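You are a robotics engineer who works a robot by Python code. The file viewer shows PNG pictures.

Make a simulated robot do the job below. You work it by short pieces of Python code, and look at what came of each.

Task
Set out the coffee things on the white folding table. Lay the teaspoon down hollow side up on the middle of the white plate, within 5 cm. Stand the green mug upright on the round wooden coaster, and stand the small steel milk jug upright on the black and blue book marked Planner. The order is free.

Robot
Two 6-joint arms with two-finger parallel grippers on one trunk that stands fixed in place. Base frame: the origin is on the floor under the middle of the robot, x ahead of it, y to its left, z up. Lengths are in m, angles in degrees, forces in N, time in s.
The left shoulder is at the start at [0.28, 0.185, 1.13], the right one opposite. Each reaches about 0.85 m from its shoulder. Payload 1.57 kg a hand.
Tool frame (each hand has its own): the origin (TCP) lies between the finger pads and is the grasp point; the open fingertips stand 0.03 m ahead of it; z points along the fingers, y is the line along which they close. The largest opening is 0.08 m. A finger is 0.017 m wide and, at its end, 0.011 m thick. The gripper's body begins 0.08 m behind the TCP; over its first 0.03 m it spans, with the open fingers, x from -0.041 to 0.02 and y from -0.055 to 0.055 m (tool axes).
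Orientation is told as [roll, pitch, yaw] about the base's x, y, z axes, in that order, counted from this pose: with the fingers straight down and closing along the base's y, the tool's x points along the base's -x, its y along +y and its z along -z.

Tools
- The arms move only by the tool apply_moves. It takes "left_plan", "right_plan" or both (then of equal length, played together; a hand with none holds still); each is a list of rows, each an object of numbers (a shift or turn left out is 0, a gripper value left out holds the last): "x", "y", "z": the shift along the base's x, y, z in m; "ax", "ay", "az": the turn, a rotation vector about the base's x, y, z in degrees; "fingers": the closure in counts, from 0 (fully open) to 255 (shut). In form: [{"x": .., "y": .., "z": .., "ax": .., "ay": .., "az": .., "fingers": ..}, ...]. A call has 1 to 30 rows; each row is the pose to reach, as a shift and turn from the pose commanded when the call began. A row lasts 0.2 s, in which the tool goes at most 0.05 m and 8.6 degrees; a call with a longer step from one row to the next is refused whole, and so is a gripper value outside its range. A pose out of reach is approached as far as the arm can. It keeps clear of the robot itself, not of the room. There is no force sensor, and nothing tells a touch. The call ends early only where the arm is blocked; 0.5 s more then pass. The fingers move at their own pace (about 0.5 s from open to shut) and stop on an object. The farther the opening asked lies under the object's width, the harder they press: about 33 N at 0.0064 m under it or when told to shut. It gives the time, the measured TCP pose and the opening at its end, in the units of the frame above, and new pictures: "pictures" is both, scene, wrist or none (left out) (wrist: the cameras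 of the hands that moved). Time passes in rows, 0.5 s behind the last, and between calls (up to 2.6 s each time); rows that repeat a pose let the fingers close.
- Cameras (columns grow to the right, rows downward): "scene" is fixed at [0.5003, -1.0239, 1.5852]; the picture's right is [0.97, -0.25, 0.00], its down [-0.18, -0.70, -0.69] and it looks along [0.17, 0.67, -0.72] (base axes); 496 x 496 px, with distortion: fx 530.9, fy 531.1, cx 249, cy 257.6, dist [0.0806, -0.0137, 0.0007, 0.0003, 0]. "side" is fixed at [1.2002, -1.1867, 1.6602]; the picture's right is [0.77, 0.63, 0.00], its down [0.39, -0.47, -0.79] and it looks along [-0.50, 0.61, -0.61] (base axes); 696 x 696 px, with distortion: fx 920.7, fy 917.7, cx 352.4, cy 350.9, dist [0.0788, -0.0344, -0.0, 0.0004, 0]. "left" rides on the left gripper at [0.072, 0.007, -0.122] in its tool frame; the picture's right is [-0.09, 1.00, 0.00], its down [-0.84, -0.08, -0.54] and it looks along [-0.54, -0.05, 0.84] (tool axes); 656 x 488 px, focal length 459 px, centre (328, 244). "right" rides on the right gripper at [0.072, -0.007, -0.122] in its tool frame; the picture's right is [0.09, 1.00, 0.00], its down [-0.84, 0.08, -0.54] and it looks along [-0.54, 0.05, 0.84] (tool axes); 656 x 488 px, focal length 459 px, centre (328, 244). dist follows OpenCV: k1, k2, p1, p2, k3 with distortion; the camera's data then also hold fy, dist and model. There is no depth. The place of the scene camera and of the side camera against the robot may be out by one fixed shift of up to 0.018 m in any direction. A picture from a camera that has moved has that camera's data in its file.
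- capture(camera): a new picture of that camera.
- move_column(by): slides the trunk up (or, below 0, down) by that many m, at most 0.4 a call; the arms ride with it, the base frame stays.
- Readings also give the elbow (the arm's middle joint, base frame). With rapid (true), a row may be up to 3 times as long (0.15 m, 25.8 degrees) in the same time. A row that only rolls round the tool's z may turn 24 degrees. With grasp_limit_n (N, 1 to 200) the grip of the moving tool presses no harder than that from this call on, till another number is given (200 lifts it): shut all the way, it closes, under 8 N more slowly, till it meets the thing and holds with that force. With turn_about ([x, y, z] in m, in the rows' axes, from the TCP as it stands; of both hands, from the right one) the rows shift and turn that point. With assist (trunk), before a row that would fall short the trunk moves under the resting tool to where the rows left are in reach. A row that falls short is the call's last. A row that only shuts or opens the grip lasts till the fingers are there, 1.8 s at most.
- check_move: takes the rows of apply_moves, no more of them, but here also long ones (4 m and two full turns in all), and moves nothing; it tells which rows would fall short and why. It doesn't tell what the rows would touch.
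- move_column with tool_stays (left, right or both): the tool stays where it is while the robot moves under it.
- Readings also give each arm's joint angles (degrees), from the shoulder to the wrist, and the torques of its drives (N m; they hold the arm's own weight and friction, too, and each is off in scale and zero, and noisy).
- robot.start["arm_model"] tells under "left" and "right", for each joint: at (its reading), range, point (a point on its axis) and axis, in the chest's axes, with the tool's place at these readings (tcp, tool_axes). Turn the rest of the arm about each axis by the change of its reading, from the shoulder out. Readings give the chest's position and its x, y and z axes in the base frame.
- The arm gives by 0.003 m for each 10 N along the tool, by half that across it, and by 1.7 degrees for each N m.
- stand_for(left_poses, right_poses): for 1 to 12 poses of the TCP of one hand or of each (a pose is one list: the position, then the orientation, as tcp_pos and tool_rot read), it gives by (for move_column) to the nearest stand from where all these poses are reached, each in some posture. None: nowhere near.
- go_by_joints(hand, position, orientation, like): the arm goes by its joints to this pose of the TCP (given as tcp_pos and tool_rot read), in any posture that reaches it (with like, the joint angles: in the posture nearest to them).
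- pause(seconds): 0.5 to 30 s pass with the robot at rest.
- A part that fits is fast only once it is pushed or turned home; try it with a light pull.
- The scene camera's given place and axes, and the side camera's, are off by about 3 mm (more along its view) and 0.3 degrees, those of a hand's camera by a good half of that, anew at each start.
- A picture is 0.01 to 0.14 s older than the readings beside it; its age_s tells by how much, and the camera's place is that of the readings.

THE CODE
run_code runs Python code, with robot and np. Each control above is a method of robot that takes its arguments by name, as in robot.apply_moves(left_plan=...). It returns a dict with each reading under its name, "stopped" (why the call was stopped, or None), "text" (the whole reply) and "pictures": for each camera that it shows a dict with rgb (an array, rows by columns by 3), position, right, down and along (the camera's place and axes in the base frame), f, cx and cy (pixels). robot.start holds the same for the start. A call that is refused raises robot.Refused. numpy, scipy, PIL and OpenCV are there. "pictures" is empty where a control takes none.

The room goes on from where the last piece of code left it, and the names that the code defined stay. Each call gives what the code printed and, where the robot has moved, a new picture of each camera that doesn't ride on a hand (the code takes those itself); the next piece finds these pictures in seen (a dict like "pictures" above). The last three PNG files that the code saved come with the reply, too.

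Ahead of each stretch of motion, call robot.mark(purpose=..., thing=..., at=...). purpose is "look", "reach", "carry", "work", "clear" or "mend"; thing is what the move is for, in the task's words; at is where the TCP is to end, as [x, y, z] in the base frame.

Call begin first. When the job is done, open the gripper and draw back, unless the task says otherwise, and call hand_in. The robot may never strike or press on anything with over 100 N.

Request:
begin()

```text
The code runs in /workdir/runs/start0.
time: 0.0
left_tcp_pos: [0.4403, -0.0077, 1.119]
left_tool_rot: [0.1, 0.0, 0.0]
left_grip_width: 0.0801
left_joint angles: [-50.4, -9.5, 0.0, 129.7, 0.0, 59.8, 50.4]
left_joint torques: [0.77, -4.1, -0.08, -5.44, 0.02, -0.01, -0.01]
left_elbow: [0.2657, 0.2012, 1.4604]
right_tcp_pos: [0.3518, -0.4972, 1.0277]
right_tool_rot: [0.0, 0.1, 0.0]
right_grip_width: 0.0799
right_joint angles: [77.3, 11.2, 0.0, 126.6, -0.1, 42.1, -77.2]
right_joint torques: [-0.21, -8.36, -0.13, -3.98, -0.27, -0.14, 0.01]
right_elbow: [0.3019, -0.2808, 1.448]
trunk travel left (down, up): [-0.725, 0.265]
chest position: [0.2798, 0.0007, 1.1296]
chest axes: [[1.0, 0.0004, -0.0001], [-0.0004, 1.0, 0.0001], [0.0001, -0.0001, 1.0]]
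at 0 s; pictures: scene, side
```

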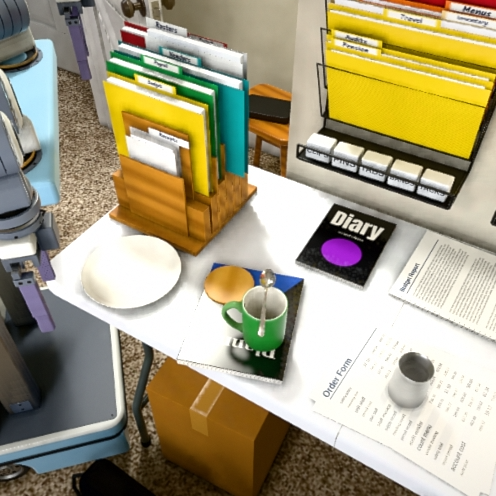

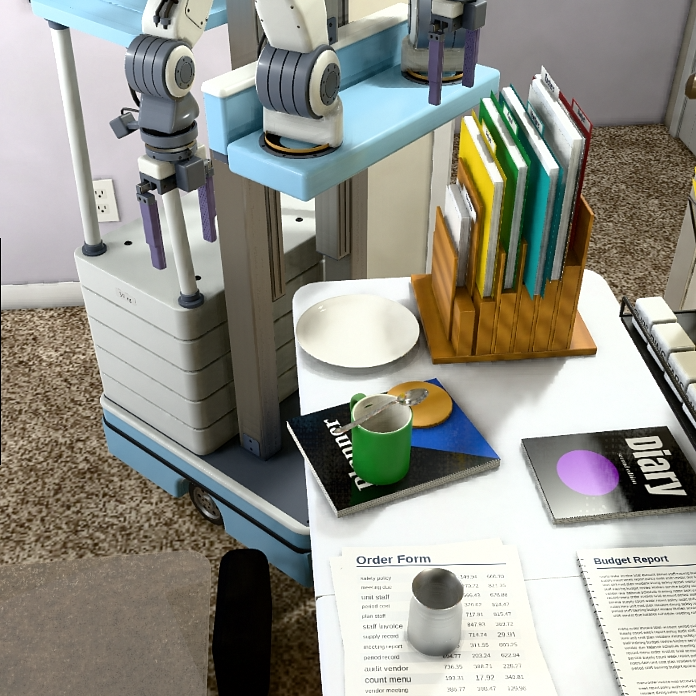

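```python
import numpy as np, cv2
from PIL import Image
print(robot.start.keys())
for k,v in robot.start.items():
    if k not in('pictures','text'): print(k, v)
P=robot.start['pictures']
for k,v in P.items():
    print(k,{a:b for a,b in v.items() if a!='rgb'})
def crop(pic,box,s,name):
    im=Image.fromarray(pic['rgb'] if isinstance(pic,dict) else pic).crop(box)
    im=im.resize((int(im.width*s),int(im.height*s)),Image.BICUBIC); im.save(name)
crop(P['scene'],(160,230,330,400),6,'a.png')
crop(P['side'],(270,340,520,540),4,'b.png')
crop(P['side'],(360,530,520,690),5,'c.png')
```

```text
dict_keys(['stopped', 'text', 'time', 'left_tcp_pos', 'left_tool_rot', 'left_grip_width', 'left_joint angles', 'left_joint torques', 'left_elbow', 'right_tcp_pos', 'right_tool_rot', 'right_grip_width', 'right_joint angles', 'right_joint torques', 'right_elbow', 'trunk travel left (down, up)', 'chest position', 'chest axes', 'pictures', 'arm_model'])
stopped None
time 0.0
left_tcp_pos [0.4403, -0.0077, 1.119]
left_tool_rot [0.1, 0.0, 0.0]
left_grip_width 0.0801
left_joint angles [-50.4, -9.5, 0.0, 129.7, 0.0, 59.8, 50.4]
left_joint torques [0.77, -4.1, -0.08, -5.44, 0.02, -0.01, -0.01]
left_elbow [0.2657, 0.2012, 1.4604]
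right_tcp_pos [0.3518, -0.4972, 1.0277]
right_tool_rot [0.0, 0.1, 0.0]
right_grip_width 0.0799
right_joint angles [77.3, 11.2, 0.0, 126.6, -0.1, 42.1, -77.2]
right_joint torques [-0.21, -8.36, -0.13, -3.98, -0.27, -0.14, 0.01]
right_elbow [0.3019, -0.2808, 1.448]
trunk travel left (down, up) [-0.725, 0.265]
chest position [0.2798, 0.0007, 1.1296]
chest axes [[1.0, 0.0004, -0.0001], [-0.0004, 1.0, 0.0001], [0.0001, -0.0001, 1.0]]
arm_model {'left': {'at': [-50.37, -9.48, 0.0, 129.67, 0.0, 59.81, 50.38], 'range': [[-112.0, 112.0], [-18.0, 155.0], [0.0, 0.0], [2.0, 147.0], [-164.0, 164.0], [-115.0, 115.0], [-172.0, 172.0]], 'point': [[-0.0001, 0.1851, -0.0999], [-0.0001, 0.1851, 0.0001], [-0.0104, 0.1976, 0.0973], [-0.0123, 0.1998, 0.3301], [0.0505, 0.124, 0.3139], [0.1598, -0.0079, 0.2142], [0.1598, -0.0079, 0.1442]], 'axis': [[-0.0001, 0.0001, 1.0], [0.7701, 0.6379, 0.0], [0.0, 0.0, 0.0], [0.7701, 0.6379, 0.0], [-0.5514, 0.6657, 0.5028], [0.7701, 0.6379, 0.0], [-0.0001, 0.0002, 1.0]], 'slides': [False, False, False, False, False, False, False], 'tcp': [0.1598, -0.008, -0.0108], 'tool_axes': [[-1.0, -0.0003, -0.0001], [-0.0003, 1.0, -0.0002], [0.0001, -0.0002, -1.0]]}, 'right': {'at': [77.27, 11.24, 0.0, 126.61, -0.09, 42.14, -77.21], 'range': [[-112.0, 112.0], [-18.0, 155.0], [0.0, 0.0], [2.0, 147.0], [-164.0, 164.0], [-115.0, 115.0], [-172.0, 172.0]], 'point': [[-0.0001, -0.1849, -0.0999], [-0.0001, -0.1849, 0.0001], [0.0042, -0.2037, 0.0968], [0.0217, -0.2813, 0.3155], [0.0413, -0.368, 0.2702], [0.0706, -0.4978, 0.1233], [0.0705, -0.4978, 0.0533]], 'axis': [[0.0001, -0.0001, -1.0], [0.9754, 0.2203, 0.0], [0.0, 0.0, 0.0], [0.9754, 0.2203, 0.0], [0.1479, -0.6547, -0.7413], [0.9752, 0.2214, -0.001], [-0.0009, -0.0005, -1.0]], 'slides': [False, False, False, False, False, False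, False], 'tcp': [0.0704, -0.4979, -0.1017], 'tool_axes': [[-1.0, 0.0, 0.0009], [0.0, 1.0, -0.0005], [-0.0009, -0.0005, -1.0]]}}
scene {'position': array([ 0.5003, -1.0239,  1.5852]), 'right': array([ 0.9693, -0.246 ,  0.    ]), 'down': array([-0.1782, -0.702 , -0.6895]), 'along': array([ 0.1696,  0.6683, -0.7242]), 'f': 530.9, 'cx': 249.0, 'cy': 257.6, 'fy': 531.1, 'dist': array([ 0.0806, -0.0137,  0.0007,  0.0003,  0.    ]), 'model': 'radial', 'age_s': 0.038}
right {'position': array([ 0.2805, -0.5026,  1.1511]), 'right': array([-9.160e-02,  9.958e-01, -6.000e-04]), 'down': array([0.8375, 0.0774, 0.5409]), 'along': array([ 0.5387,  0.0491, -0.841 ]), 'f': 458.8, 'cx': 328.0, 'cy': 244.0, 'age_s': 0.051}
left {'position': array([ 0.3672, -0.0015,  1.2398]), 'right': array([ 9.190e-02,  9.958e-01, -6.000e-04]), 'down': array([ 0.8366, -0.0769,  0.5424]), 'along': array([ 0.5401, -0.0503, -0.8401]), 'f': 458.8, 'cx': 328.0, 'cy': 244.0, 'age_s': 0.039}
side {'position': array([ 1.2002, -1.1867,  1.6602]), 'right': array([0.7734, 0.6339, 0.    ]), 'down': array([ 0.3858, -0.4707, -0.7935]), 'along': array([-0.503 ,  0.6137, -0.6086]), 'f': 920.7, 'cx': 352.4, 'cy': 350.9, 'fy': 917.7, 'dist': array([ 0.0788, -0.0344, -0.    ,  0.0004,  0.    ]), 'model': 'radial', 'age_s': 0.041}
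at 0 s; pictures: a.png, b.png, c.png
```

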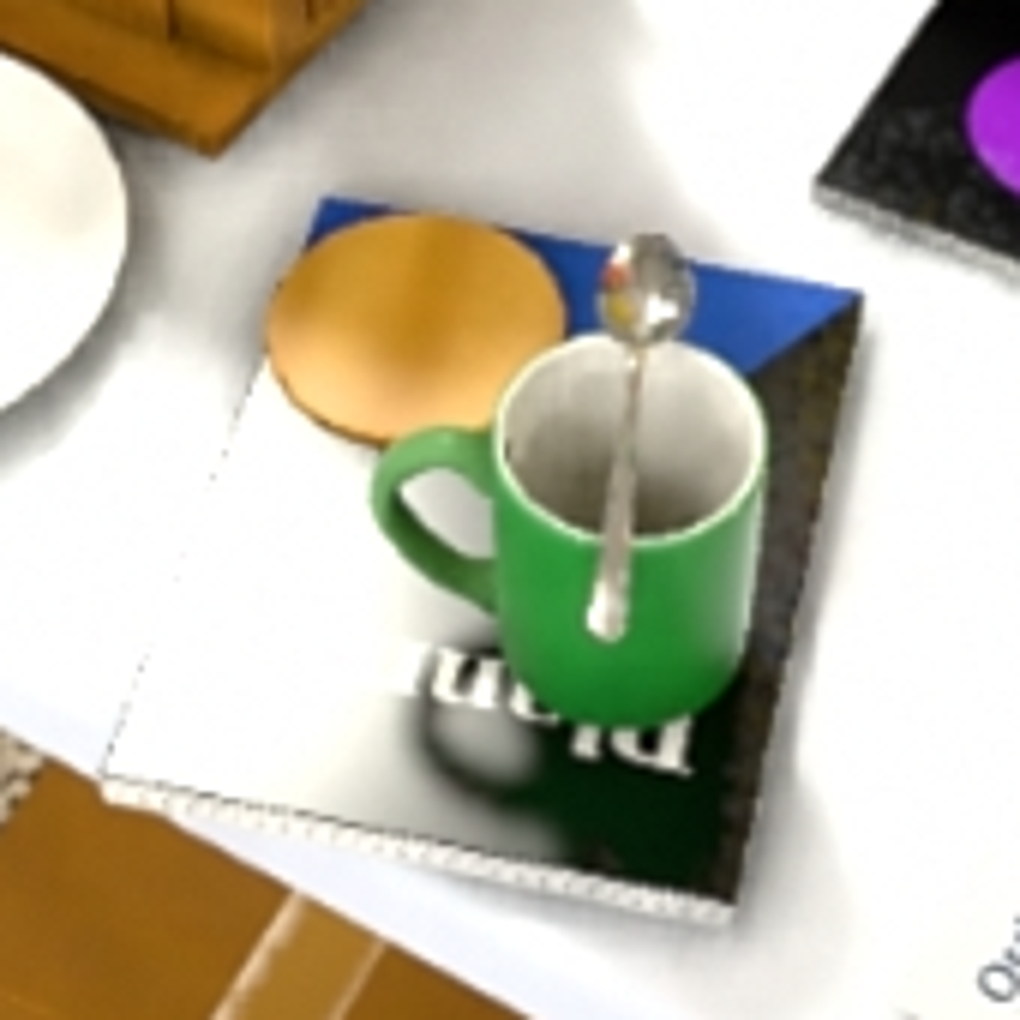

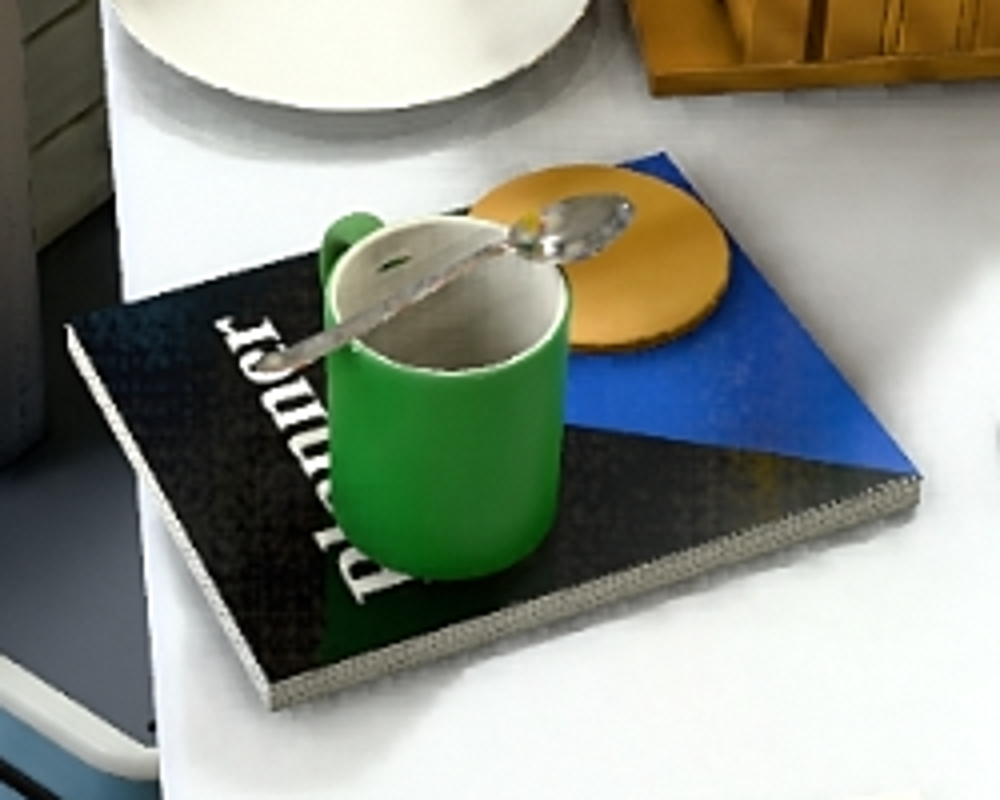

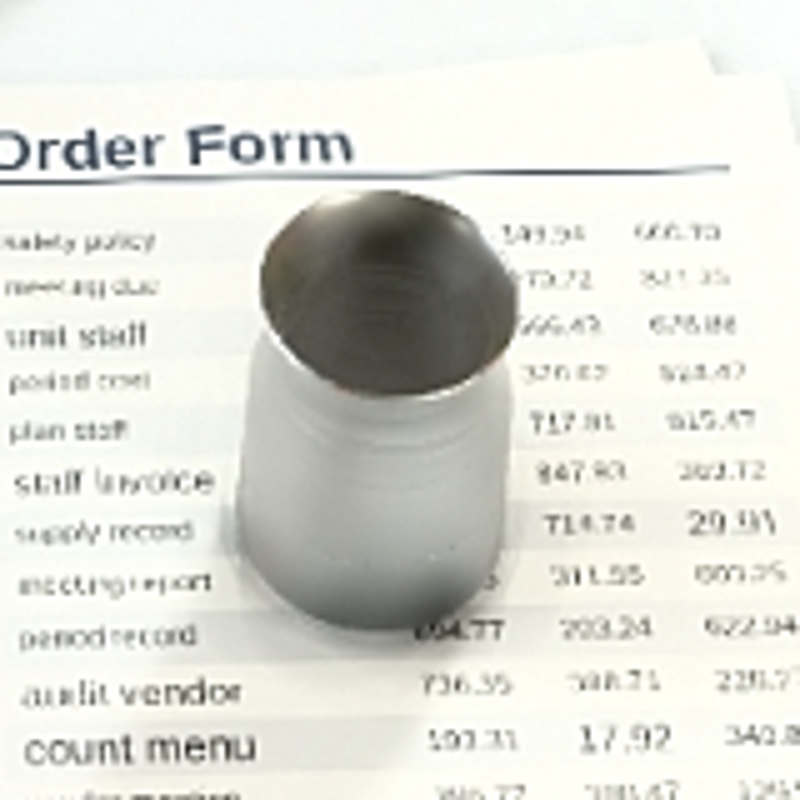

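```python
def ray(c,u,v):
    fy=c.get('fy',c['f'])
    if 'dist' in c and c['dist'] is not None:
        K=np.array([[c['f'],0,c['cx']],[0,fy,c['cy']],[0,0,1]])
        p=cv2.undistortPoints(np.array([[[u,v]]],float),K,np.array(c['dist'],float))[0,0]
    else: p=[(u-c['cx'])/c['f'],(v-c['cy'])/fy]
    d=p[0]*np.array(c['right'])+p[1]*np.array(c['down'])+np.array(c['along'])
    return np.array(c['position']),d/np.linalg.norm(d)
def proj(c,X):
    X=np.atleast_2d(X)-np.array(c['position'])
    q=np.c_[X@np.array(c['right']),X@np.array(c['down']),X@np.array(c['along'])]
    fy=c.get('fy',c['f'])
    K=np.array([[c['f'],0,c['cx']],[0,fy,c['cy']],[0,0,1]])
    d=np.array(c.get('dist',np.zeros(5)),float)
    return cv2.projectPoints(q,np.zeros(3),np.zeros(3),K,d)[0][:,0]
def tri(*obs):
    A=np.zeros((3,3));b=np.zeros(3);R=[]
    for c,u,v in obs:
        o,d=ray(c,u,v);M=np.eye(3)-np.outer(d,d);A+=M;b+=M@o;R.append((o,M))
    X=np.linalg.solve(A,b)
    return X,[round(float(np.linalg.norm(M@(X-o))),4) for o,M in R]
def onz(c,u,v,z):
    o,d=ray(c,u,v);return o+d*(z-o[2])/d[2]
S,D=P['scene'],P['side']
A=lambda x,y:(S,160+x/6-.5,230+y/6-.5)
B=lambda x,y:(D,270+x/4-.5,340+y/4-.5)
np.set_printoptions(precision=4,suppress=True)
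for n,a,b in [('book blue corner L',(325,198),(664,152)),('book corner R',(863,293),(920,476)),('book near R',(735,903),(272,685)),('book near L',(103,772),(67,325)),
  ('spoon handle end',(604,638),(256,368)),('spoon tip',(652,232),(634,203)),('mug rim c',(632,439),(451,294)),('coaster c',(418,325),(597,256))]:
    print(n,*tri(A(*a),B(*b)))
print('jug top',*tri((S,416,366),(D,360+390/5,530+292/5)))
print('plate',*tri((S,131.5,271),(D,357.5,330)))
for k in ('left','right'): Image.fromarray(P[k]['rgb']).save(k+'.png')
crop(P['scene'],(360,330,460,430),8,'a.png')
```

```text
book blue corner L [ 0.6144 -0.2762  0.7825] [0.0019, 0.0019]
book corner R [ 0.7811 -0.3625  0.7813] [0.0018, 0.0018]
book near R [ 0.6725 -0.5742  0.7815] [0.0013, 0.0013]
book near L [ 0.5046 -0.4872  0.7808] [0.0004, 0.0004]
spoon handle end [ 0.6409 -0.5427  0.8776] [0.0011, 0.0011]
spoon tip [ 0.6911 -0.4109  0.8862] [0.0012, 0.0012]
mug rim c [ 0.6667 -0.4773  0.8773] [0.0021, 0.0021]
coaster c [ 0.6322 -0.3434  0.7856] [0.0017, 0.0017]
jug top [ 0.8701 -0.6404  0.8525] [0.0012, 0.0012]
plate [ 0.4479 -0.2581  0.7834] [0.0026, 0.0026]
at 0 s; pictures: left.png, right.png, a.png
```

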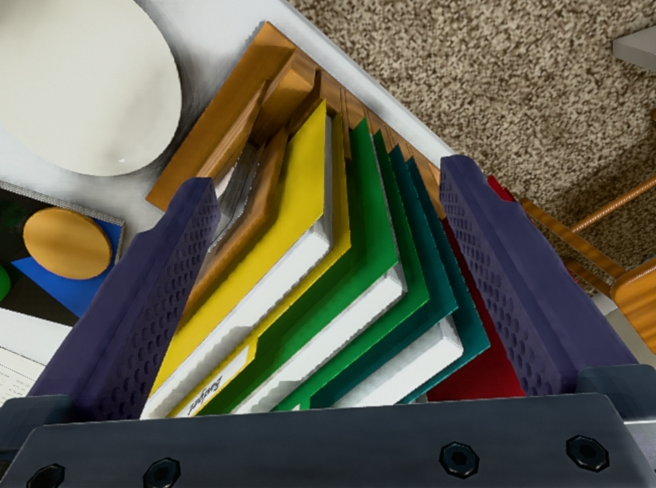

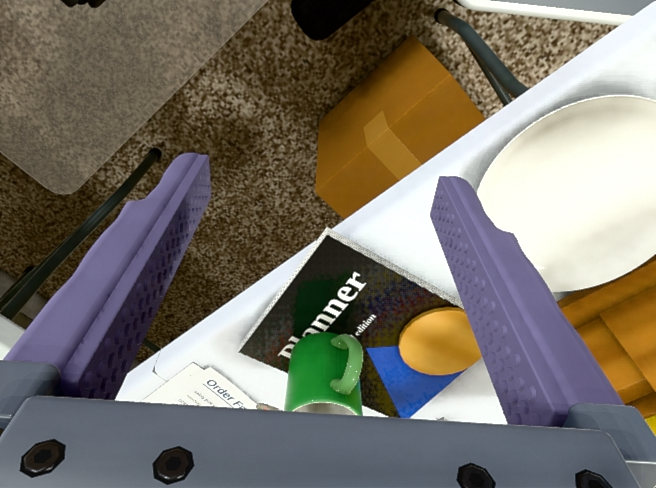

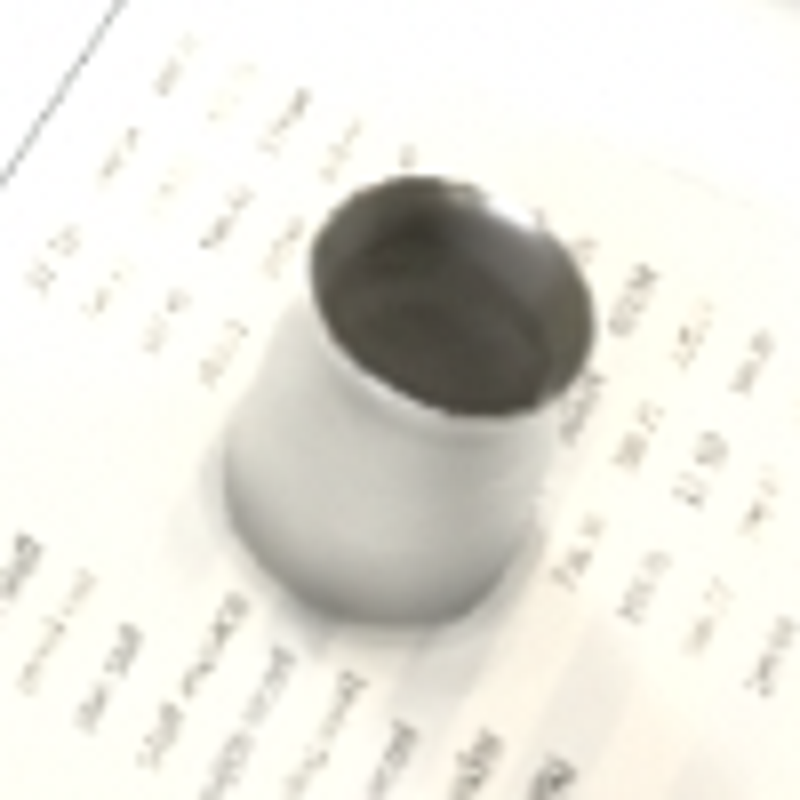

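```python
R0,L0=P['right'],P['left']
pts={'bl':[0.6144,-0.2762,0.7825],'br':[0.7811,-0.3625,0.7813],'nr':[0.6725,-0.5742,0.7815],'nl':[0.5046,-0.4872,0.7808],'co':[0.6322,-0.3434,0.7856],'pl':[0.4479,-0.2581,0.7834],'sp':[0.6409,-0.5427,0.8776]}
for k,v in pts.items(): print(k,proj(R0,v),proj(L0,v))
crop(R0,(220,210,500,430),4,'a.png')
crop(L0,(0,130,200,340),5,'b.png')
crop(D,(280,260,620,400),3.5,'c.png')
```

```text
bl [[506.6596 333.5554]] [[111.7205 226.6431]]
br [[401.3064 423.6546]] [[ 92.946  335.7314]]
nr [[233.3314 352.7   ]] [[-101.6614  284.3313]]
nl [[322.7326 231.8972]] [[-118.0201  152.417 ]]
co [[443.0356 343.2505]] [[ 60.5943 245.3826]]
pl [[582.6589 199.6531]] [[69.5286 76.813 ]]
sp [[248.9092 407.8704]] [[-163.5587  314.9627]]
at 0 s; pictures: a.png, b.png, c.png
```

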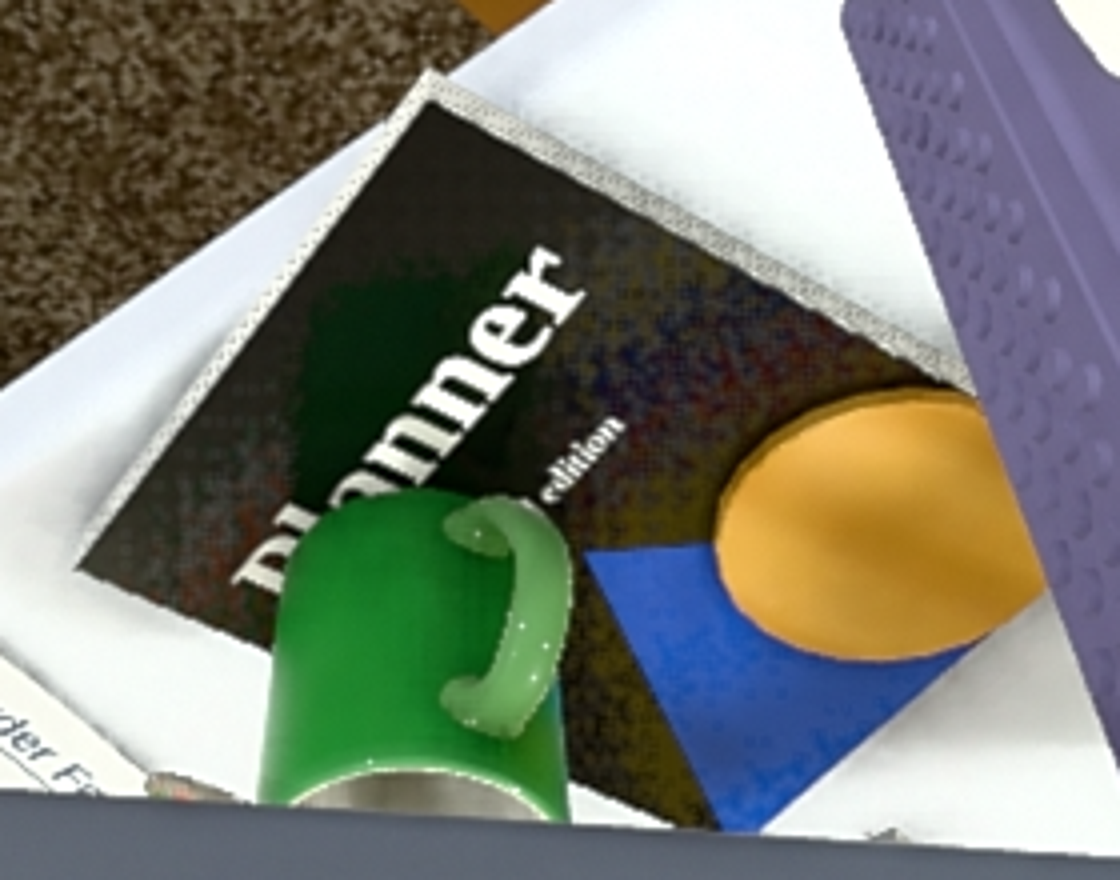

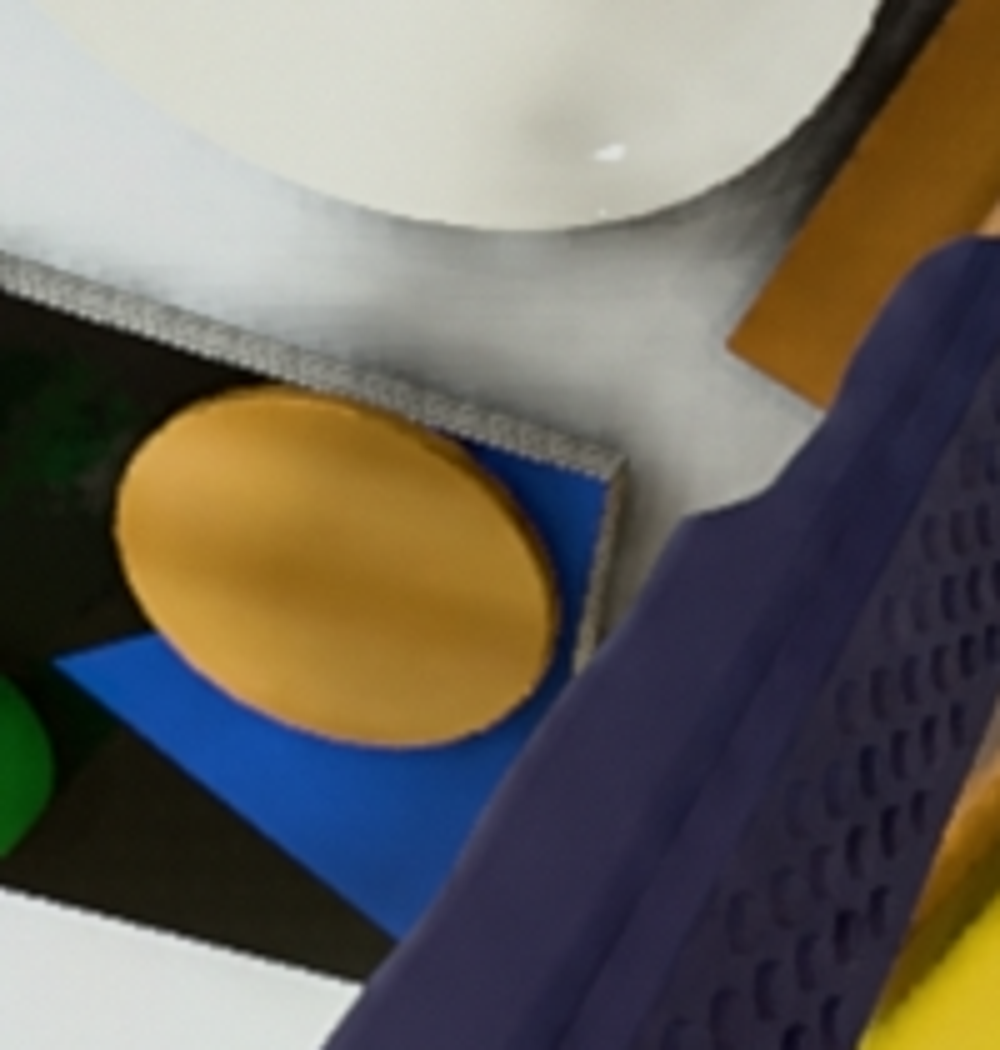

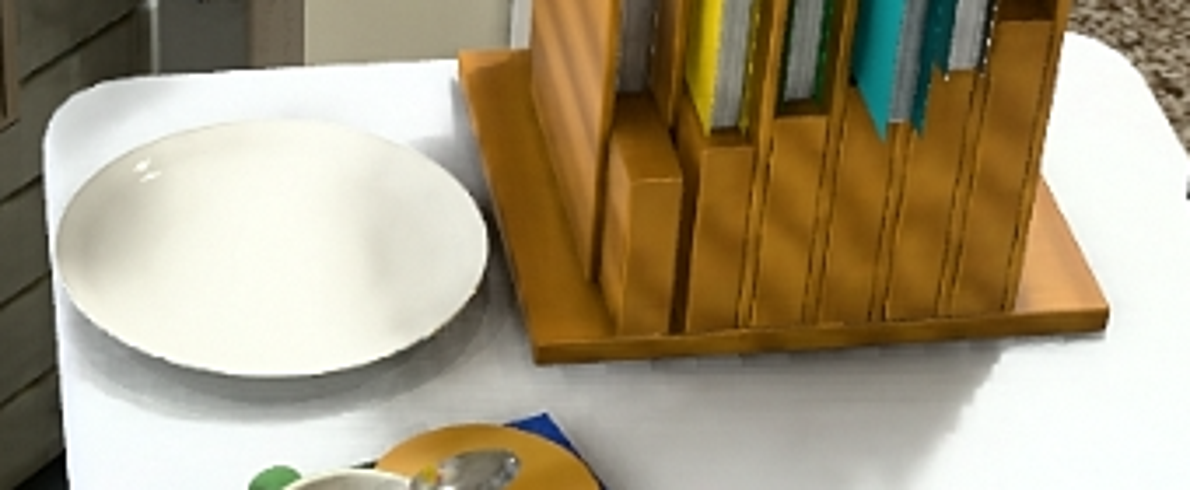

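```python
from scipy.optimize import least_squares
from scipy.spatial.transform import Rotation as Rot
RA=lambda x,y:('R0',220+x/4-.5,210+y/4-.5)
LA=lambda x,y:('L0',x/5-.5,130+y/5-.5)
SA=lambda x,y:('S',160+x/6-.5,230+y/6-.5)
DB=lambda x,y:('D',270+x/4-.5,340+y/4-.5)
DC=lambda x,y:('D',280+x/3.5-.5,260+y/3.5-.5)
cams0={'S':S,'D':D,'R0':R0,'L0':L0}
OBS={'bl':[SA(325,198),DB(664,152),LA(609,481)],
'br':[SA(863,293),DB(920,476)],
'nr':[SA(735,903),DB(272,685),RA(77,567)],
'nl':[SA(103,772),DB(67,325),RA(432,101)],
'apex':[RA(584,552),LA(54,661)],
'org':[DC(534,346),LA(728,347),SA(215,135)],
'co':[SA(418,325),DB(597,256),LA(334,570)],
'Pfoot':[SA(690,772),DB(362,603),RA(232,578)],
}
def adj(c,dp,dr):
    c=dict(c);M=Rot.from_rotvec(dr).as_matrix()
    c['position']=np.array(c['position'])+dp
    for k in('right','down','along'): c[k]=M@np.array(c[k])
    return c
def bundle(cams,OBS):
    names=list(cams);pn=list(OBS)
    X0=np.array([tri(*[(cams[c],u,v) for c,u,v in OBS[p]])[0] for p in pn])
    def unpack(x):
        sh=x[:3];out={}
        for i,n in enumerate(names):
            q=x[3+6*i:9+6*i]
            out[n]=adj(cams[n],q[:3]+(sh if n in'SD' else 0),q[3:])
        return out,x[3+6*len(names):].reshape(-1,3)
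    def res(x):
        cs,X=unpack(x);r=list(x[:3]/0.012)
        for i,n in enumerate(names):
            q=x[3+6*i:9+6*i];k=1 if n in'SD' else .55
            r+=list(q[:3]/(0.003*k))+list(q[3:]/np.radians(.3*k))
        for p,Xp in zip(pn,X):
            for c,u,v in OBS[p]: r+=list((proj(cs[c],Xp)[0]-[u,v])/0.7)
        return np.array(r)
    s=least_squares(res,np.r_[np.zeros(3+6*len(names)),X0.ravel()],x_scale=0.01)
    cs,X=unpack(s.x);print('shift',s.x[:3],'cost',s.cost)
    for p,Xp in zip(pn,X): print(p,Xp,[np.round(proj(cs[c],Xp)[0]-[u,v],1) for c,u,v in OBS[p]])
    return cs
C=bundle(cams0,OBS)
def circ(c,r,n=360):
    t=np.linspace(0,2*np.pi,n,endpoint=False);return np.c_[c[0]+r*np.cos(t),c[1]+r*np.sin(t),np.full(n,c[2])]
def fitcirc(obs,x0,C):
    def res(x):
        r=[]
        for c,u,v in obs:
            p=onz(C[c],u,v,x[2]);r.append(np.hypot(*(p[:2]-x[:2]))-x[3])
        return r
    s=least_squares(res,x0);return s.x,np.round(np.array(s.fun)*1000,1)
print('mug rim',*fitcirc([SA(*p) for p in[(495,435),(768,435),(640,547),(600,334),(540,515),(730,512),(525,370),(735,368)]]+[DB(*p) for p in[(330,292),(570,298),(455,374),(440,215),(380,357),(530,352),(365,240)]],[.66,-.48,.88,.04],C))
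print('coaster',*fitcirc([SA(*p) for p in[(266,325),(425,212),(567,320),(380,440),(300,400),(310,250),(530,245)]]+[DB(*p) for p in[(590,163),(730,255),(610,347),(690,320),(500,185),(690,195)]]+[LA(*p) for p in[(115,525),(270,390),(550,620),(400,748),(220,695),(450,450)]]+[RA(*p) for p in [(720,540),(880,660),(920,400),(780,632)]],[.63,-.34,.79,.04],C))
print('plate',*fitcirc([DC(*p) for p in[(56,240),(270,119),(488,245),(280,376),(130,335),(430,333),(130,150),(420,158)]]+[LA(*p) for p in[(540,231),(750,172),(875,20),(330,195)]]+[('R0',477,195),('R0',605,96),('R0',570,291),('R0',520,127)]+[('S',81,275),('S',181,265),('S',135,235),('S',125,307)],[.45,-.25,.79,.09],C))
DJ=lambda x,y:('D',360+x/5-.5,530+y/5-.5)
SJ=lambda x,y:('S',360+x/8-.5,330+y/8-.5)
print('jug rim',*fitcirc([DJ(*p) for p in[(260,280),(380,189),(520,300),(400,400),(300,365),(480,375),(300,212)]]+[SJ(*p) for p in[(308,265),(420,175),(597,320),(490,420),(360,370),(560,390),(350,200)]],[.87,-.64,.85,.03],C))
for n,a,b in [('spoon handle end',(604,638),(256,368)),('spoon tip',(652,232),(634,203)),('neck',(638,350),(507,243))]:
    print(n,*tri((C['S'],*SA(*a)[1:]),(C['D'],*DB(*b)[1:])))
```

```text
shift [ 0.0028  0.0025 -0.0055] cost 6.692584451856308
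bl [ 0.6189 -0.2687  0.7754] [array([ 0. , -0.5]), array([0.2, 0.2]), array([-0.2, -0.2])]
br [ 0.7855 -0.3568  0.7747] [array([-0., -0.]), array([-0.,  0.])]
nr [ 0.6761 -0.569   0.7754] [array([-0.3,  0. ]), array([0.1, 0.1]), array([-0.1,  0.1])]
nl [ 0.5093 -0.4824  0.7765] [array([0.4, 0.1]), array([ 0.3, -0.5]), array([-0.2, -0.3])]
apex [ 0.6587 -0.4247  0.7731] [array([ 0., -0.]), array([-0.,  0.])]
org [ 0.5872 -0.2306  0.7745] [array([ 0.9, -0.2]), array([-0.4, -0.4]), array([0.1, 0.3])]
co [ 0.6357 -0.3389  0.7802] [array([-0.2,  0.1]), array([-1.1, -0. ]), array([0.6, 0.7])]
Pfoot [ 0.6761 -0.5242  0.7759] [array([-0.1, -0.1]), array([-0.4,  0.4]), array([0.3, 0.3])]
mug rim [ 0.6706 -0.4723  0.8728  0.0385] [ 0.3  0.2  1.5 -0.3  0.5  0.1 -0.1  0.5 -0.5  0.3 -0.2  0.5 -0.9 -1.
 -1.1]
coaster [ 0.6357 -0.3391  0.782   0.0502] [-0.3 -0.1 -0.5  0.6 -0.5 -0.9  0.9  1.2 -0.5  0.9 -1.1 -0.1 -0.3 -1.3
  0.3 -0.2  0.8  1.7  1.2  0.5 -0.2 -0.5 -1.5]
plate [ 0.4529 -0.2529  0.7833  0.0994] [-1.1  0.9  0.5  0.8 -5.3 -0.3  0.1 -1.6  0.3  1.2  0.6 -0.2  1.3 -0.9
 -0.1  5.5 -0.4  0.1 -1.  -0.4]
jug rim [ 0.8733 -0.6369  0.8477  0.0275] [ 0.4 -0.1  0.1  0.4  0.6  0.1  0.3 -0.   0.6 -0.  -0.  -0.3 -1.3 -0.7]
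spoon handle end [ 0.6448 -0.5377  0.8721] [0.0, 0.0]
spoon tip [ 0.6953 -0.4051  0.8799] [0.0001, 0.0001]
neck [ 0.6779 -0.4516  0.8839] [0.0002, 0.0002]
at 0 s; pictures: none, as the robot has not moved
```

```python
def T(*o): return tri(*[(C[c],u,v) for c,u,v in o])
print('handle outer top',T(SA(400,450),DB(345,222),RA(530,700)))
print('book bottom nl',T(RA(430,68),DB(69,350),SA(103,795)))
print('book bottom nr',T(DB(274,710),SA(733,925)))
print('yellow top R',T(('S',207,108),('D',503,172)))
print('yellow top L',T(('S',103,78),('D',462,116),('L0',326,100)))
def ov(c,curves,box,s,name):
    im=np.array(Image.fromarray(c['rgb']).crop(box).resize((int((box[2]-box[0])*s),int((box[3]-box[1])*s)),Image.BICUBIC))
    for X in curves:
        p=(proj(c,X)+.5-np.array(box[:2]))*s
        for q in p: cv2.circle(im,(int(q[0]),int(q[1])),1,(255,0,0),-1)
    if name: Image.fromarray(im).save(name)
    return im
cv=[circ([.8733,-.6369,.8477],.0275,60),circ([.8733,-.6369,.764],.031,60),circ([.8733,-.6369,.785],.032,60)]
a=ov(C['S'],cv,(375,340,455,420),8,None);b=ov(C['D'],cv,(385,555,485,662),6,None)
Image.fromarray(np.hstack([a[:640],b[:640]])).save('a.png')
cv=[circ([.6706,-.4723,.8728],.04,60),circ([.6706,-.4723,.78],.04,60)]
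a=ov(C['S'],cv,(215,262,305,362),7,None);b=ov(C['D'],cv,(330,378,440,495),6,None)
Image.fromarray(np.hstack([a[:700],b[:700]])).save('b.png')
RB=np.diag([-1.,1,-1])
def Rof(rpy): return Rot.from_euler('xyz',rpy,degrees=True)
for nm,ps in [('spoon',[[.67,-.472,.905,0,0,69]]),('plate',[[.453,-.253,.80,0,0,69]]),('mug',[[.707,-.486,.86,0,0,69],[.672,-.352,.87,0,0,69]])]+[('jug%d'%t,[[.873,-.637,.815,0,-t,-37],[.655,-.475,.83,0,-t,-20]]) for t in (30,35,40,45,50)]:
    r=robot.stand_for(right_poses=ps);print(nm,r['text'] if isinstance(r,dict) else r)
```

```text
handle outer top (array([ 0.6114, -0.4519,  0.8621]), [0.0044, 0.0033, 0.0051])
book bottom nl (array([ 0.5081, -0.4822,  0.7635]), [0.0006, 0.0007, 0.001])
book bottom nr (array([ 0.6764, -0.5691,  0.764 ]), [0.0002, 0.0002])
yellow top R (array([ 0.6408, -0.1737,  1.0803]), [0.0054, 0.0054])
yellow top L (array([0.4487, 0.0025, 1.0538]), [0.0206, 0.0107, 0.0305])
spoon by: 0.0
plate by: 0.1
mug by: 0.0
jug30 by: None
jug35 by: None
jug40 by: None
jug45 by: -0.1
jug50 by: -0.1
at 0 s; pictures: scene, side, a.png, b.png
```

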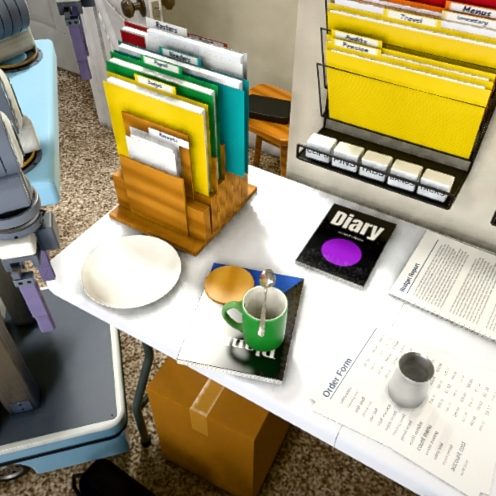

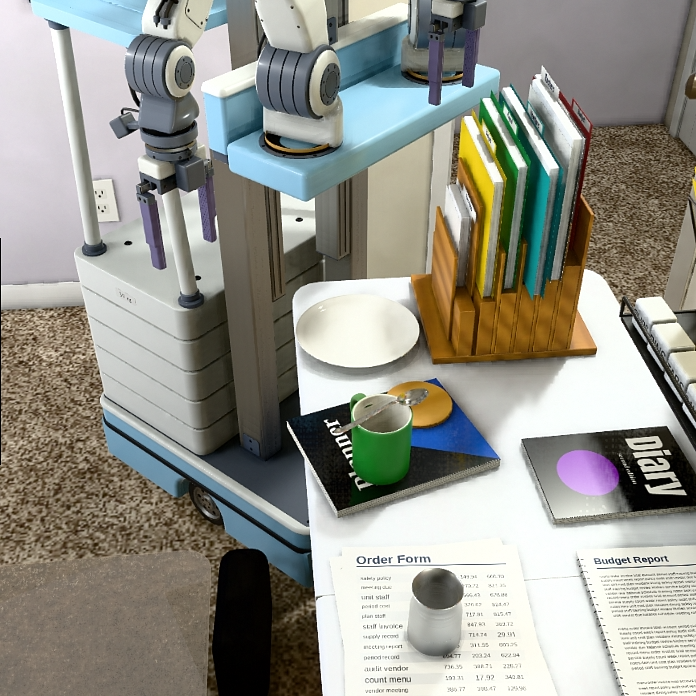

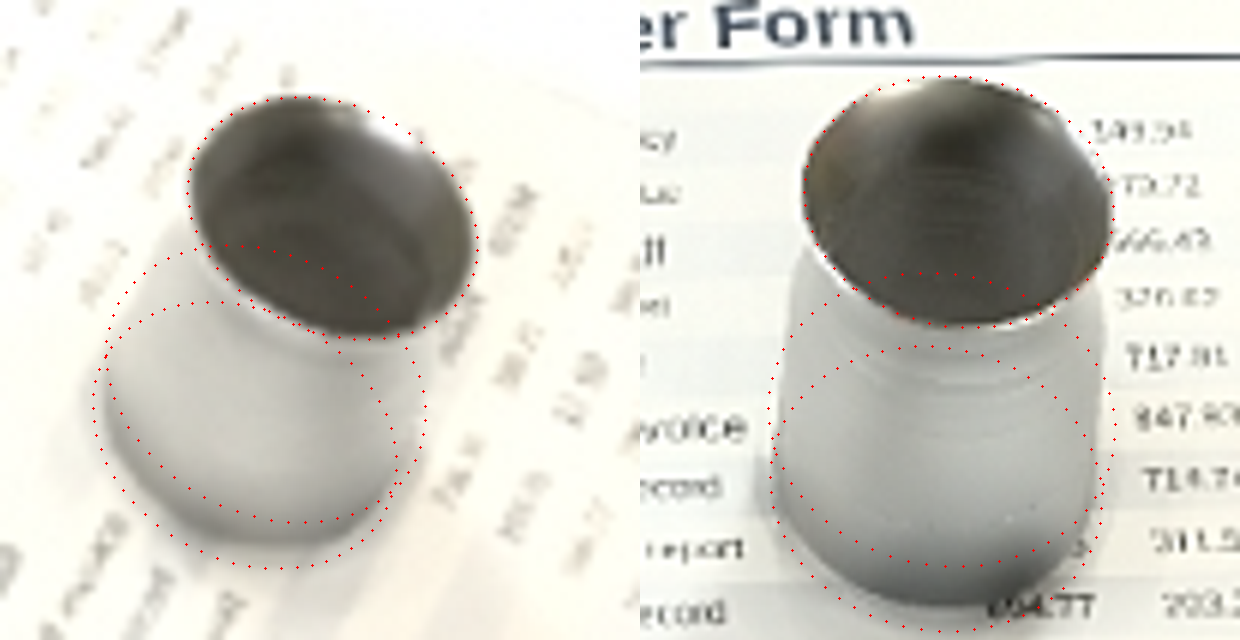

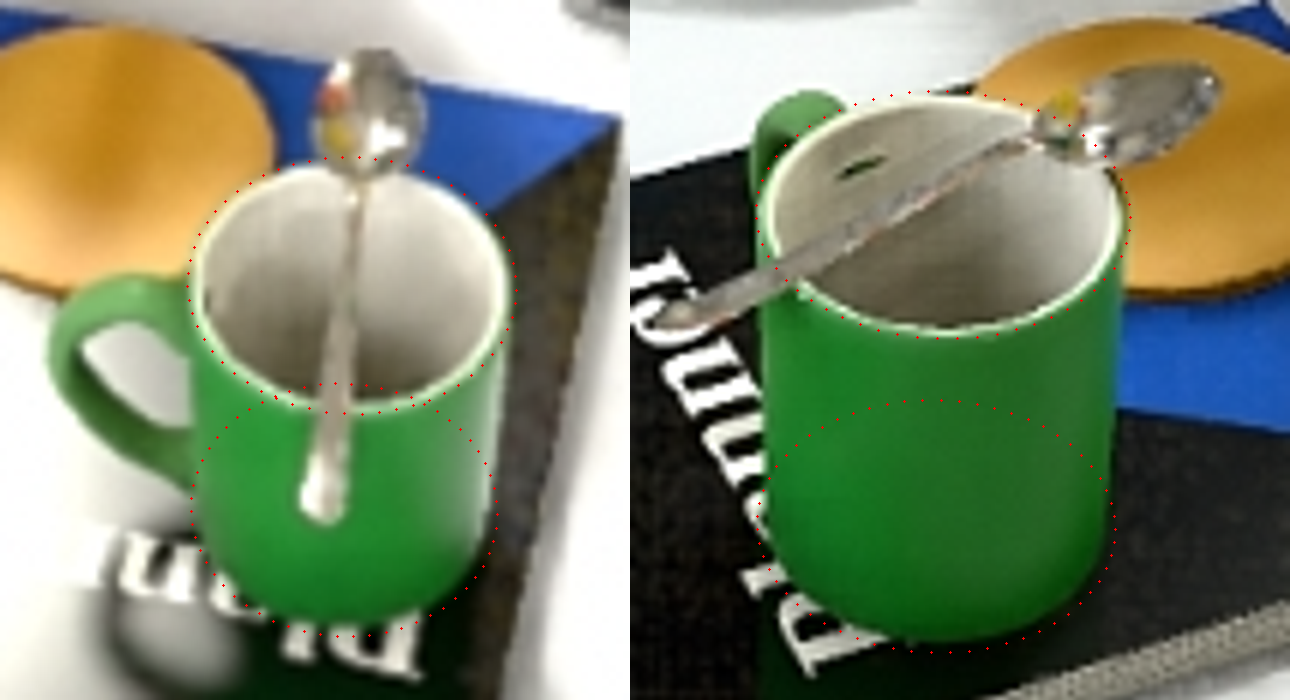

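```python
cur={'p':np.array(robot.start['right_tcp_pos']),'R':Rof([0,0,0])}
def row(p,R,f=None,base=None):
    base=base or cur
    d=np.array(p)-base['p'];a=(R*base['R'].inv()).as_rotvec(degrees=True)
    r=dict(x=float(d[0]),y=float(d[1]),z=float(d[2]),ax=float(a[0]),ay=float(a[1]),az=float(a[2]))
    if f is not None: r['fingers']=int(round(f))
    return r
def chk(ps):
    return robot.check_move(right_plan=[row(p[:3],Rof(p[3:])) for p in ps])['text']
print(chk([[.67,-.472,.97,0,0,69],[.67,-.472,.905,0,0,69],[.67,-.472,.95,0,0,69],[.453,-.253,.87,0,0,69],[.453,-.253,.80,0,0,69]]))
for y in (20,45,90,110):
  print(y,chk([[.67,-.472,.95,0,0,69],[.453,-.253,.87,0,0,y],[.453,-.253,.80,0,0,y]]))
for t in (45,50,55,60,65,70):
  print(t,chk([[.67,-.472,.95,0,-20,0],[.82,-.60,.88,0,-t,-37],[.873,-.637,.815,0,-t,-37]]))
```

```text
right hand would fall short: row 4, 5 (row 4: joint 3 at its end (1 is at the shoulder); short by 0.067 m and 0.0 degrees; the last pose is in reach with the trunk moved by 0.1 m; with assist the robot looks for a place from which the rows are in reach)
20 right hand would fall short: row 2, 3 (row 2: joint 3 at its end (1 is at the shoulder); short by 0.067 m and 10.0 degrees; the last pose is in reach with the trunk moved by 0.1 m; with assist the robot looks for a place from which the rows are in reach)
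45 right hand would fall short: row 2, 3 (row 2: joint 3 at its end (1 is at the shoulder); short by 0.067 m and 5.0 degrees; the last pose is in reach with the trunk moved by 0.1 m; with assist the robot looks for a place from which the rows are in reach)
90 right hand would fall short: row 2, 3 (row 2: joint 3 at its end (1 is at the shoulder); short by 0.067 m and 4.0 degrees; the last pose is in reach with the trunk moved by 0.1 m; with assist the robot looks for a place from which the rows are in reach)
110 right hand would fall short: row 2, 3 (row 2: joint 3 at its end (1 is at the shoulder); short by 0.067 m and 9.0 degrees; the last pose is in reach with the trunk moved by 0.1 m; with assist the robot looks for a place from which the rows are in reach)
45 right hand would fall short: row 3 (row 3: the arm can't take that pose from this posture; short by 0.025 m and 1.0 degrees; another posture of the arm reaches the last pose; with assist the robot looks for a place from which the rows are in reach)
50 right hand would fall short: row 2, 3 (row 2: joint 4 at its end (1 is at the shoulder); short by 0.017 m and 4.0 degrees; another posture of the arm reaches the last pose; with assist the robot looks for a place from which the rows are in reach)
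55 right hand would fall short: row 2, 3 (row 2: joint 4, 6 at its end (1 is at the shoulder); short by 0.031 m and 8.0 degrees; another posture of the arm reaches the last pose; with assist the robot looks for a place from which the rows are in reach)
60 right hand would fall short: row 2, 3 (row 2: joint 4, 6 at its end (1 is at the shoulder); short by 0.037 m and 10.0 degrees; another posture of the arm reaches the last pose; with assist the robot looks for a place from which the rows are in reach)
65 right hand would fall short: row 2, 3 (row 2: joint 6 at its end (1 is at the shoulder); short by 0.053 m and 15.0 degrees; another posture of the arm reaches the last pose; with assist the robot looks for a place from which the rows are in reach)
70 right hand would fall short: row 2, 3 (row 2: joint 6 at its end (1 is at the shoulder); short by 0.06 m and 18.0 degrees; another posture of the arm reaches the last pose; with assist the robot looks for a place from which the rows are in reach)
at 0 s; pictures: scene, side
```

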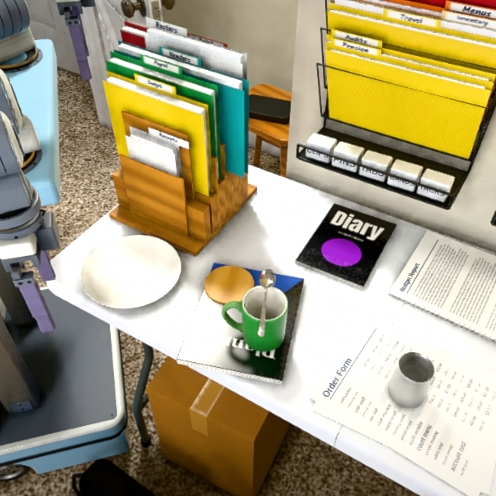

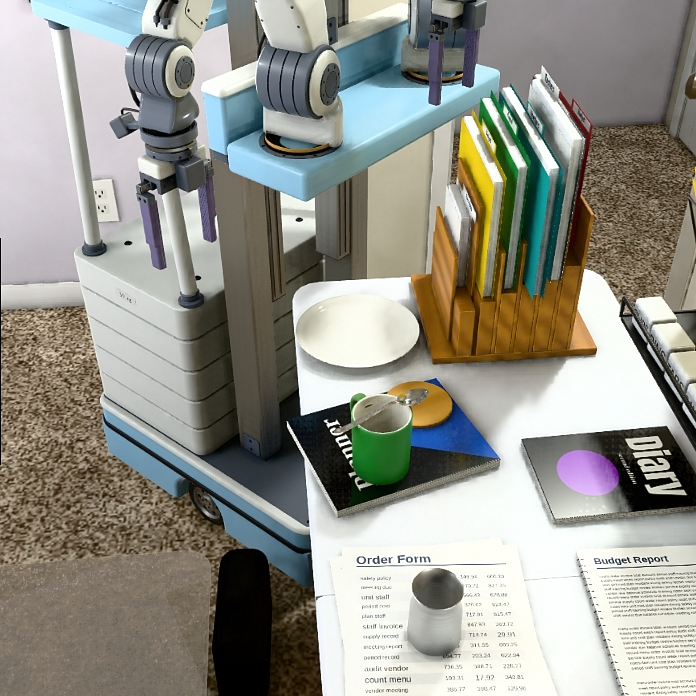

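```python
AM=robot.start['arm_model']['right'];CH=np.array([0.2798,0.0007,1.1296])
def fk(q,ch=CH,pts=False):
    Rm=np.eye(3);t=np.zeros(3);out=[]
    for i in range(7):
        pt=np.array(AM['point'][i]);out.append(Rm@pt+t+ch)
        if i==2: continue
        a=np.array(AM['axis'][i]);Ri=Rot.from_rotvec(a/np.linalg.norm(a)*np.radians(q[i]-AM['at'][i])).as_matrix()
        t=t+Rm@(pt-Ri@pt);Rm=Rm@Ri
    p=Rm@np.array(AM['tcp'])+t+ch;M=Rm@np.array(AM['tool_axes']).T
    return (p,M,out) if pts else (p,M)
def ik(p,R,q0,ch=CH):
    M=R.as_matrix()@RB;idx=[0,1,3,4,5,6]
    def res(x):
        q=np.zeros(7);q[idx]=x;pp,MM=fk(q,ch)
        return np.r_[pp-p,0.2*Rot.from_matrix(MM@M.T).as_rotvec(),1e-6*(x-np.array(q0)[idx])]
    s=least_squares(res,np.array(q0,float)[idx]);q=np.zeros(7);q[idx]=s.x
    return q,np.linalg.norm(s.fun[:6])
q0=AM['at']
np.set_printoptions(precision=3,suppress=True,linewidth=160)
for lean in (0,15,20,25):
  for yaw in (69,90,110):
    print(lean,yaw,[np.round(ik(np.array([.453,-.253,z]),Rof([0,-lean,yaw]),[30,20,0,130,0,30,-100])[0],0) for z in (.80,.86)])
for t in (45,50,55,60):
  for z in (.81,.85):
    q,e=ik(np.array([.873,-.637,z]),Rof([0,-t,-37.3]),[37,80,0,30,0,20,0]);print(t,z,np.round(q),round(e,4))
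```

```text
0 69 [array([ 22.,  52.,   0., 154.,  -0., -26., -91.]), array([ 22.,  35.,   0., 158.,  -0., -13., -91.])]
0 90 [array([  22.,   52.,    0.,  154.,   -0.,  -26., -112.]), array([  22.,   35.,    0.,  158.,   -0.,  -13., -112.])]
0 110 [array([  22.,   52.,    0.,  154.,   -0.,  -26., -132.]), array([  22.,   35.,    0.,  158.,   -0.,  -13., -132.])]
15 69 [array([ 39.,  53.,   0., 151., -37., -24., -74.]), array([  39.,   37.,    0.,  156.,  120.,   17., -230.])]
15 90 [array([ 36.,  52.,   0., 148., -48., -16., -80.]), array([  36.,   37.,    0.,  152.,   91.,   12., -218.])]
15 110 [array([ 33.,  51.,   0., 145., -63., -10., -81.]), array([  33.,   37.,    0.,  149.,   58.,   11., -201.])]
20 69 [array([ 44.,  54.,   0., 149., -51., -24., -66.]), array([  44.,   39.,    0.,  154.,  105.,   19., -220.])]
20 90 [array([ 40.,  53.,   0., 145., -72., -16., -60.]), array([  40.,   38.,    0.,  150.,   72.,   16., -203.])]
20 110 [array([  35.,   52.,    0.,  142.,   78.,   11., -225.]), array([  35.,   39.,    0.,  146.,   44.,   16., -189.])]
25 69 [array([ 49.,  56.,   0., 147., -65., -24., -57.]), array([  49.,   41.,    0.,  152.,   92.,   22., -212.])]
25 90 [array([  43.,   54.,    0.,  142.,   86.,   18., -222.]), array([  43.,   40.,    0.,  147.,   60.,   21., -195.])]
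25 110 [array([  38.,   54.,    0.,  138.,   55.,   16., -204.]), array([  38.,   40.,    0.,  143.,   36.,   22., -184.])]
45 0.81 [37. 87.  0. 39.  0.  9. -0.] 0.0
45 0.85 [37. 80.  0. 45.  0.  9. -0.] 0.0
50 0.81 [37. 86.  0. 45. -3. -1.  3.] 0.0
50 0.85 [37. 79.  0. 51. -5. -1.  5.] 0.0
55 0.81 [ 37.  86.   0.  49.  -0. -10.   0.] 0.0
55 0.85 [ 37.  79.   0.  56.  -0. -10.   0.] 0.0
60 0.81 [ 37.  86.   0.  52.  -0. -18.   0.] 0.0
60 0.85 [ 37.  79.   0.  58.  -0. -18.   0.] 0.0
at 0 s; pictures: none, as the robot has not moved
```

```python
from scipy.interpolate import CubicSpline, PchipInterpolator
def plan(ways,fing=None,vmax=0.036,wmax=6.5,nmin=3,hold=0):
    """smooth path from the commanded pose through ways [(p,rpy)...]; fing=(from,to,s0,s1)"""
    Ps=np.array([cur['p']]+[np.array(w[0],float) for w in ways])
    Es=np.array([cur['R'].as_euler('xyz',degrees=True)]+[np.array(w[1],float) for w in ways])
    seg=[max(np.linalg.norm(Ps[i+1]-Ps[i])/vmax,np.degrees((Rof(Es[i+1])*Rof(Es[i]).inv()).magnitude())/wmax,1e-3) for i in range(len(ways))]
    s=np.r_[0,np.cumsum(seg)];fp=PchipInterpolator(s,Ps);fe=PchipInterpolator(s,Es)
    n=max(nmin,int(np.ceil(s[-1]*1.0+1.5)))
    while True:
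        v=np.minimum(1,np.minimum(np.arange(n)+.6,n-np.arange(n)-.5)/2.0);u=np.cumsum(v)/v.sum()
        pp=fp(u*s[-1]);ee=fe(u*s[-1]);RR=[cur['R']]+[Rof(e) for e in ee]
        dp=np.linalg.norm(np.diff(np.vstack([cur['p'],pp]),axis=0),axis=1).max()
        da=max(np.degrees((RR[i+1]*RR[i].inv()).magnitude()) for i in range(n))
        if dp<min(.049,vmax*1.25) and da<8.4: break
        n+=1
    rows=[]
    for i in range(n):
        f=None
        if fing: f=fing[0]+(fing[1]-fing[0])*np.clip((u[i]-fing[2])/(fing[3]-fing[2]),0,1)
        rows.append(row(pp[i],RR[i+1],f))
    rows+= [dict(rows[-1]) for _ in range(hold)]
    return rows,pp,ee
def show(r):
    print({k:r[k] for k in r if k in('stopped','time','right_tcp_pos','right_tool_rot','right_grip_width','right_joint angles','right_joint torques','chest position','left_tcp_pos')})
def go(ways,pictures='wrist',limit=None,**kw):
    rows,pp,ee=plan(ways,**kw)
    t=robot.check_move(right_plan=rows)['text']
    if 'short' in t: print('NOT MOVED',t);return None
    a=dict(right_plan=rows,pictures=pictures)
    if limit: a['grasp_limit_n']=limit
    r=robot.apply_moves(**a);cur['p']=pp[-1].copy();cur['R']=Rof(ee[-1]);print(len(rows),'rows');show(r)
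    if r['stopped']: print(r['text'])
    return r
cnt=lambda w:255*(1-w/0.08)
robot.mark(purpose='reach',thing='teaspoon',at=[0.671,-0.470,0.905])
r=robot.move_column(by=0.15,tool_stays='right');show(r)
cur['p']=np.array(r['right_tcp_pos']);cur['R']=Rof(r['right_tool_rot'])
r=go([([0.61,-0.478,0.995],[0,0,58]),([0.670,-0.472,0.955],[0,0,69])],fing=(0,cnt(0.028),.2,.9))
W1=r['pictures']['right'];Image.fromarray(W1['rgb']).resize((1312,976),Image.BICUBIC).save('w.png')
```

```text
{'stopped': None, 'time': 2.8, 'left_tcp_pos': [0.439, -0.0087, 1.2689], 'right_tcp_pos': [0.3516, -0.4976, 1.0274], 'right_tool_rot': [0.0, 0.1, 0.0], 'right_grip_width': 0.0799, 'right_joint angles': [77.3, 35.2, 0.0, 131.3, -0.3, 13.5, -77.0], 'right_joint torques': [-0.16, -11.01, -0.14, -1.6, -0.27, -0.23, 0.01], 'chest position': [0.2794, -0.0005, 1.2789]}
13 rows
{'stopped': None, 'time': 6.0, 'left_tcp_pos': [0.4391, -0.0085, 1.2693], 'right_tcp_pos': [0.6699, -0.4738, 0.9549], 'right_tool_rot': [0.2, 0.0, 68.9], 'right_grip_width': 0.0276, 'right_joint angles': [36.4, 60.4, 0.0, 88.3, -0.1, 31.5, -105.3], 'right_joint torques': [-0.53, -16.44, -0.15, -3.0, -0.19, -0.23, -0.02], 'chest position': [0.2795, -0.0004, 1.2789]}
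at 6 s; pictures: scene, side, w.png
```

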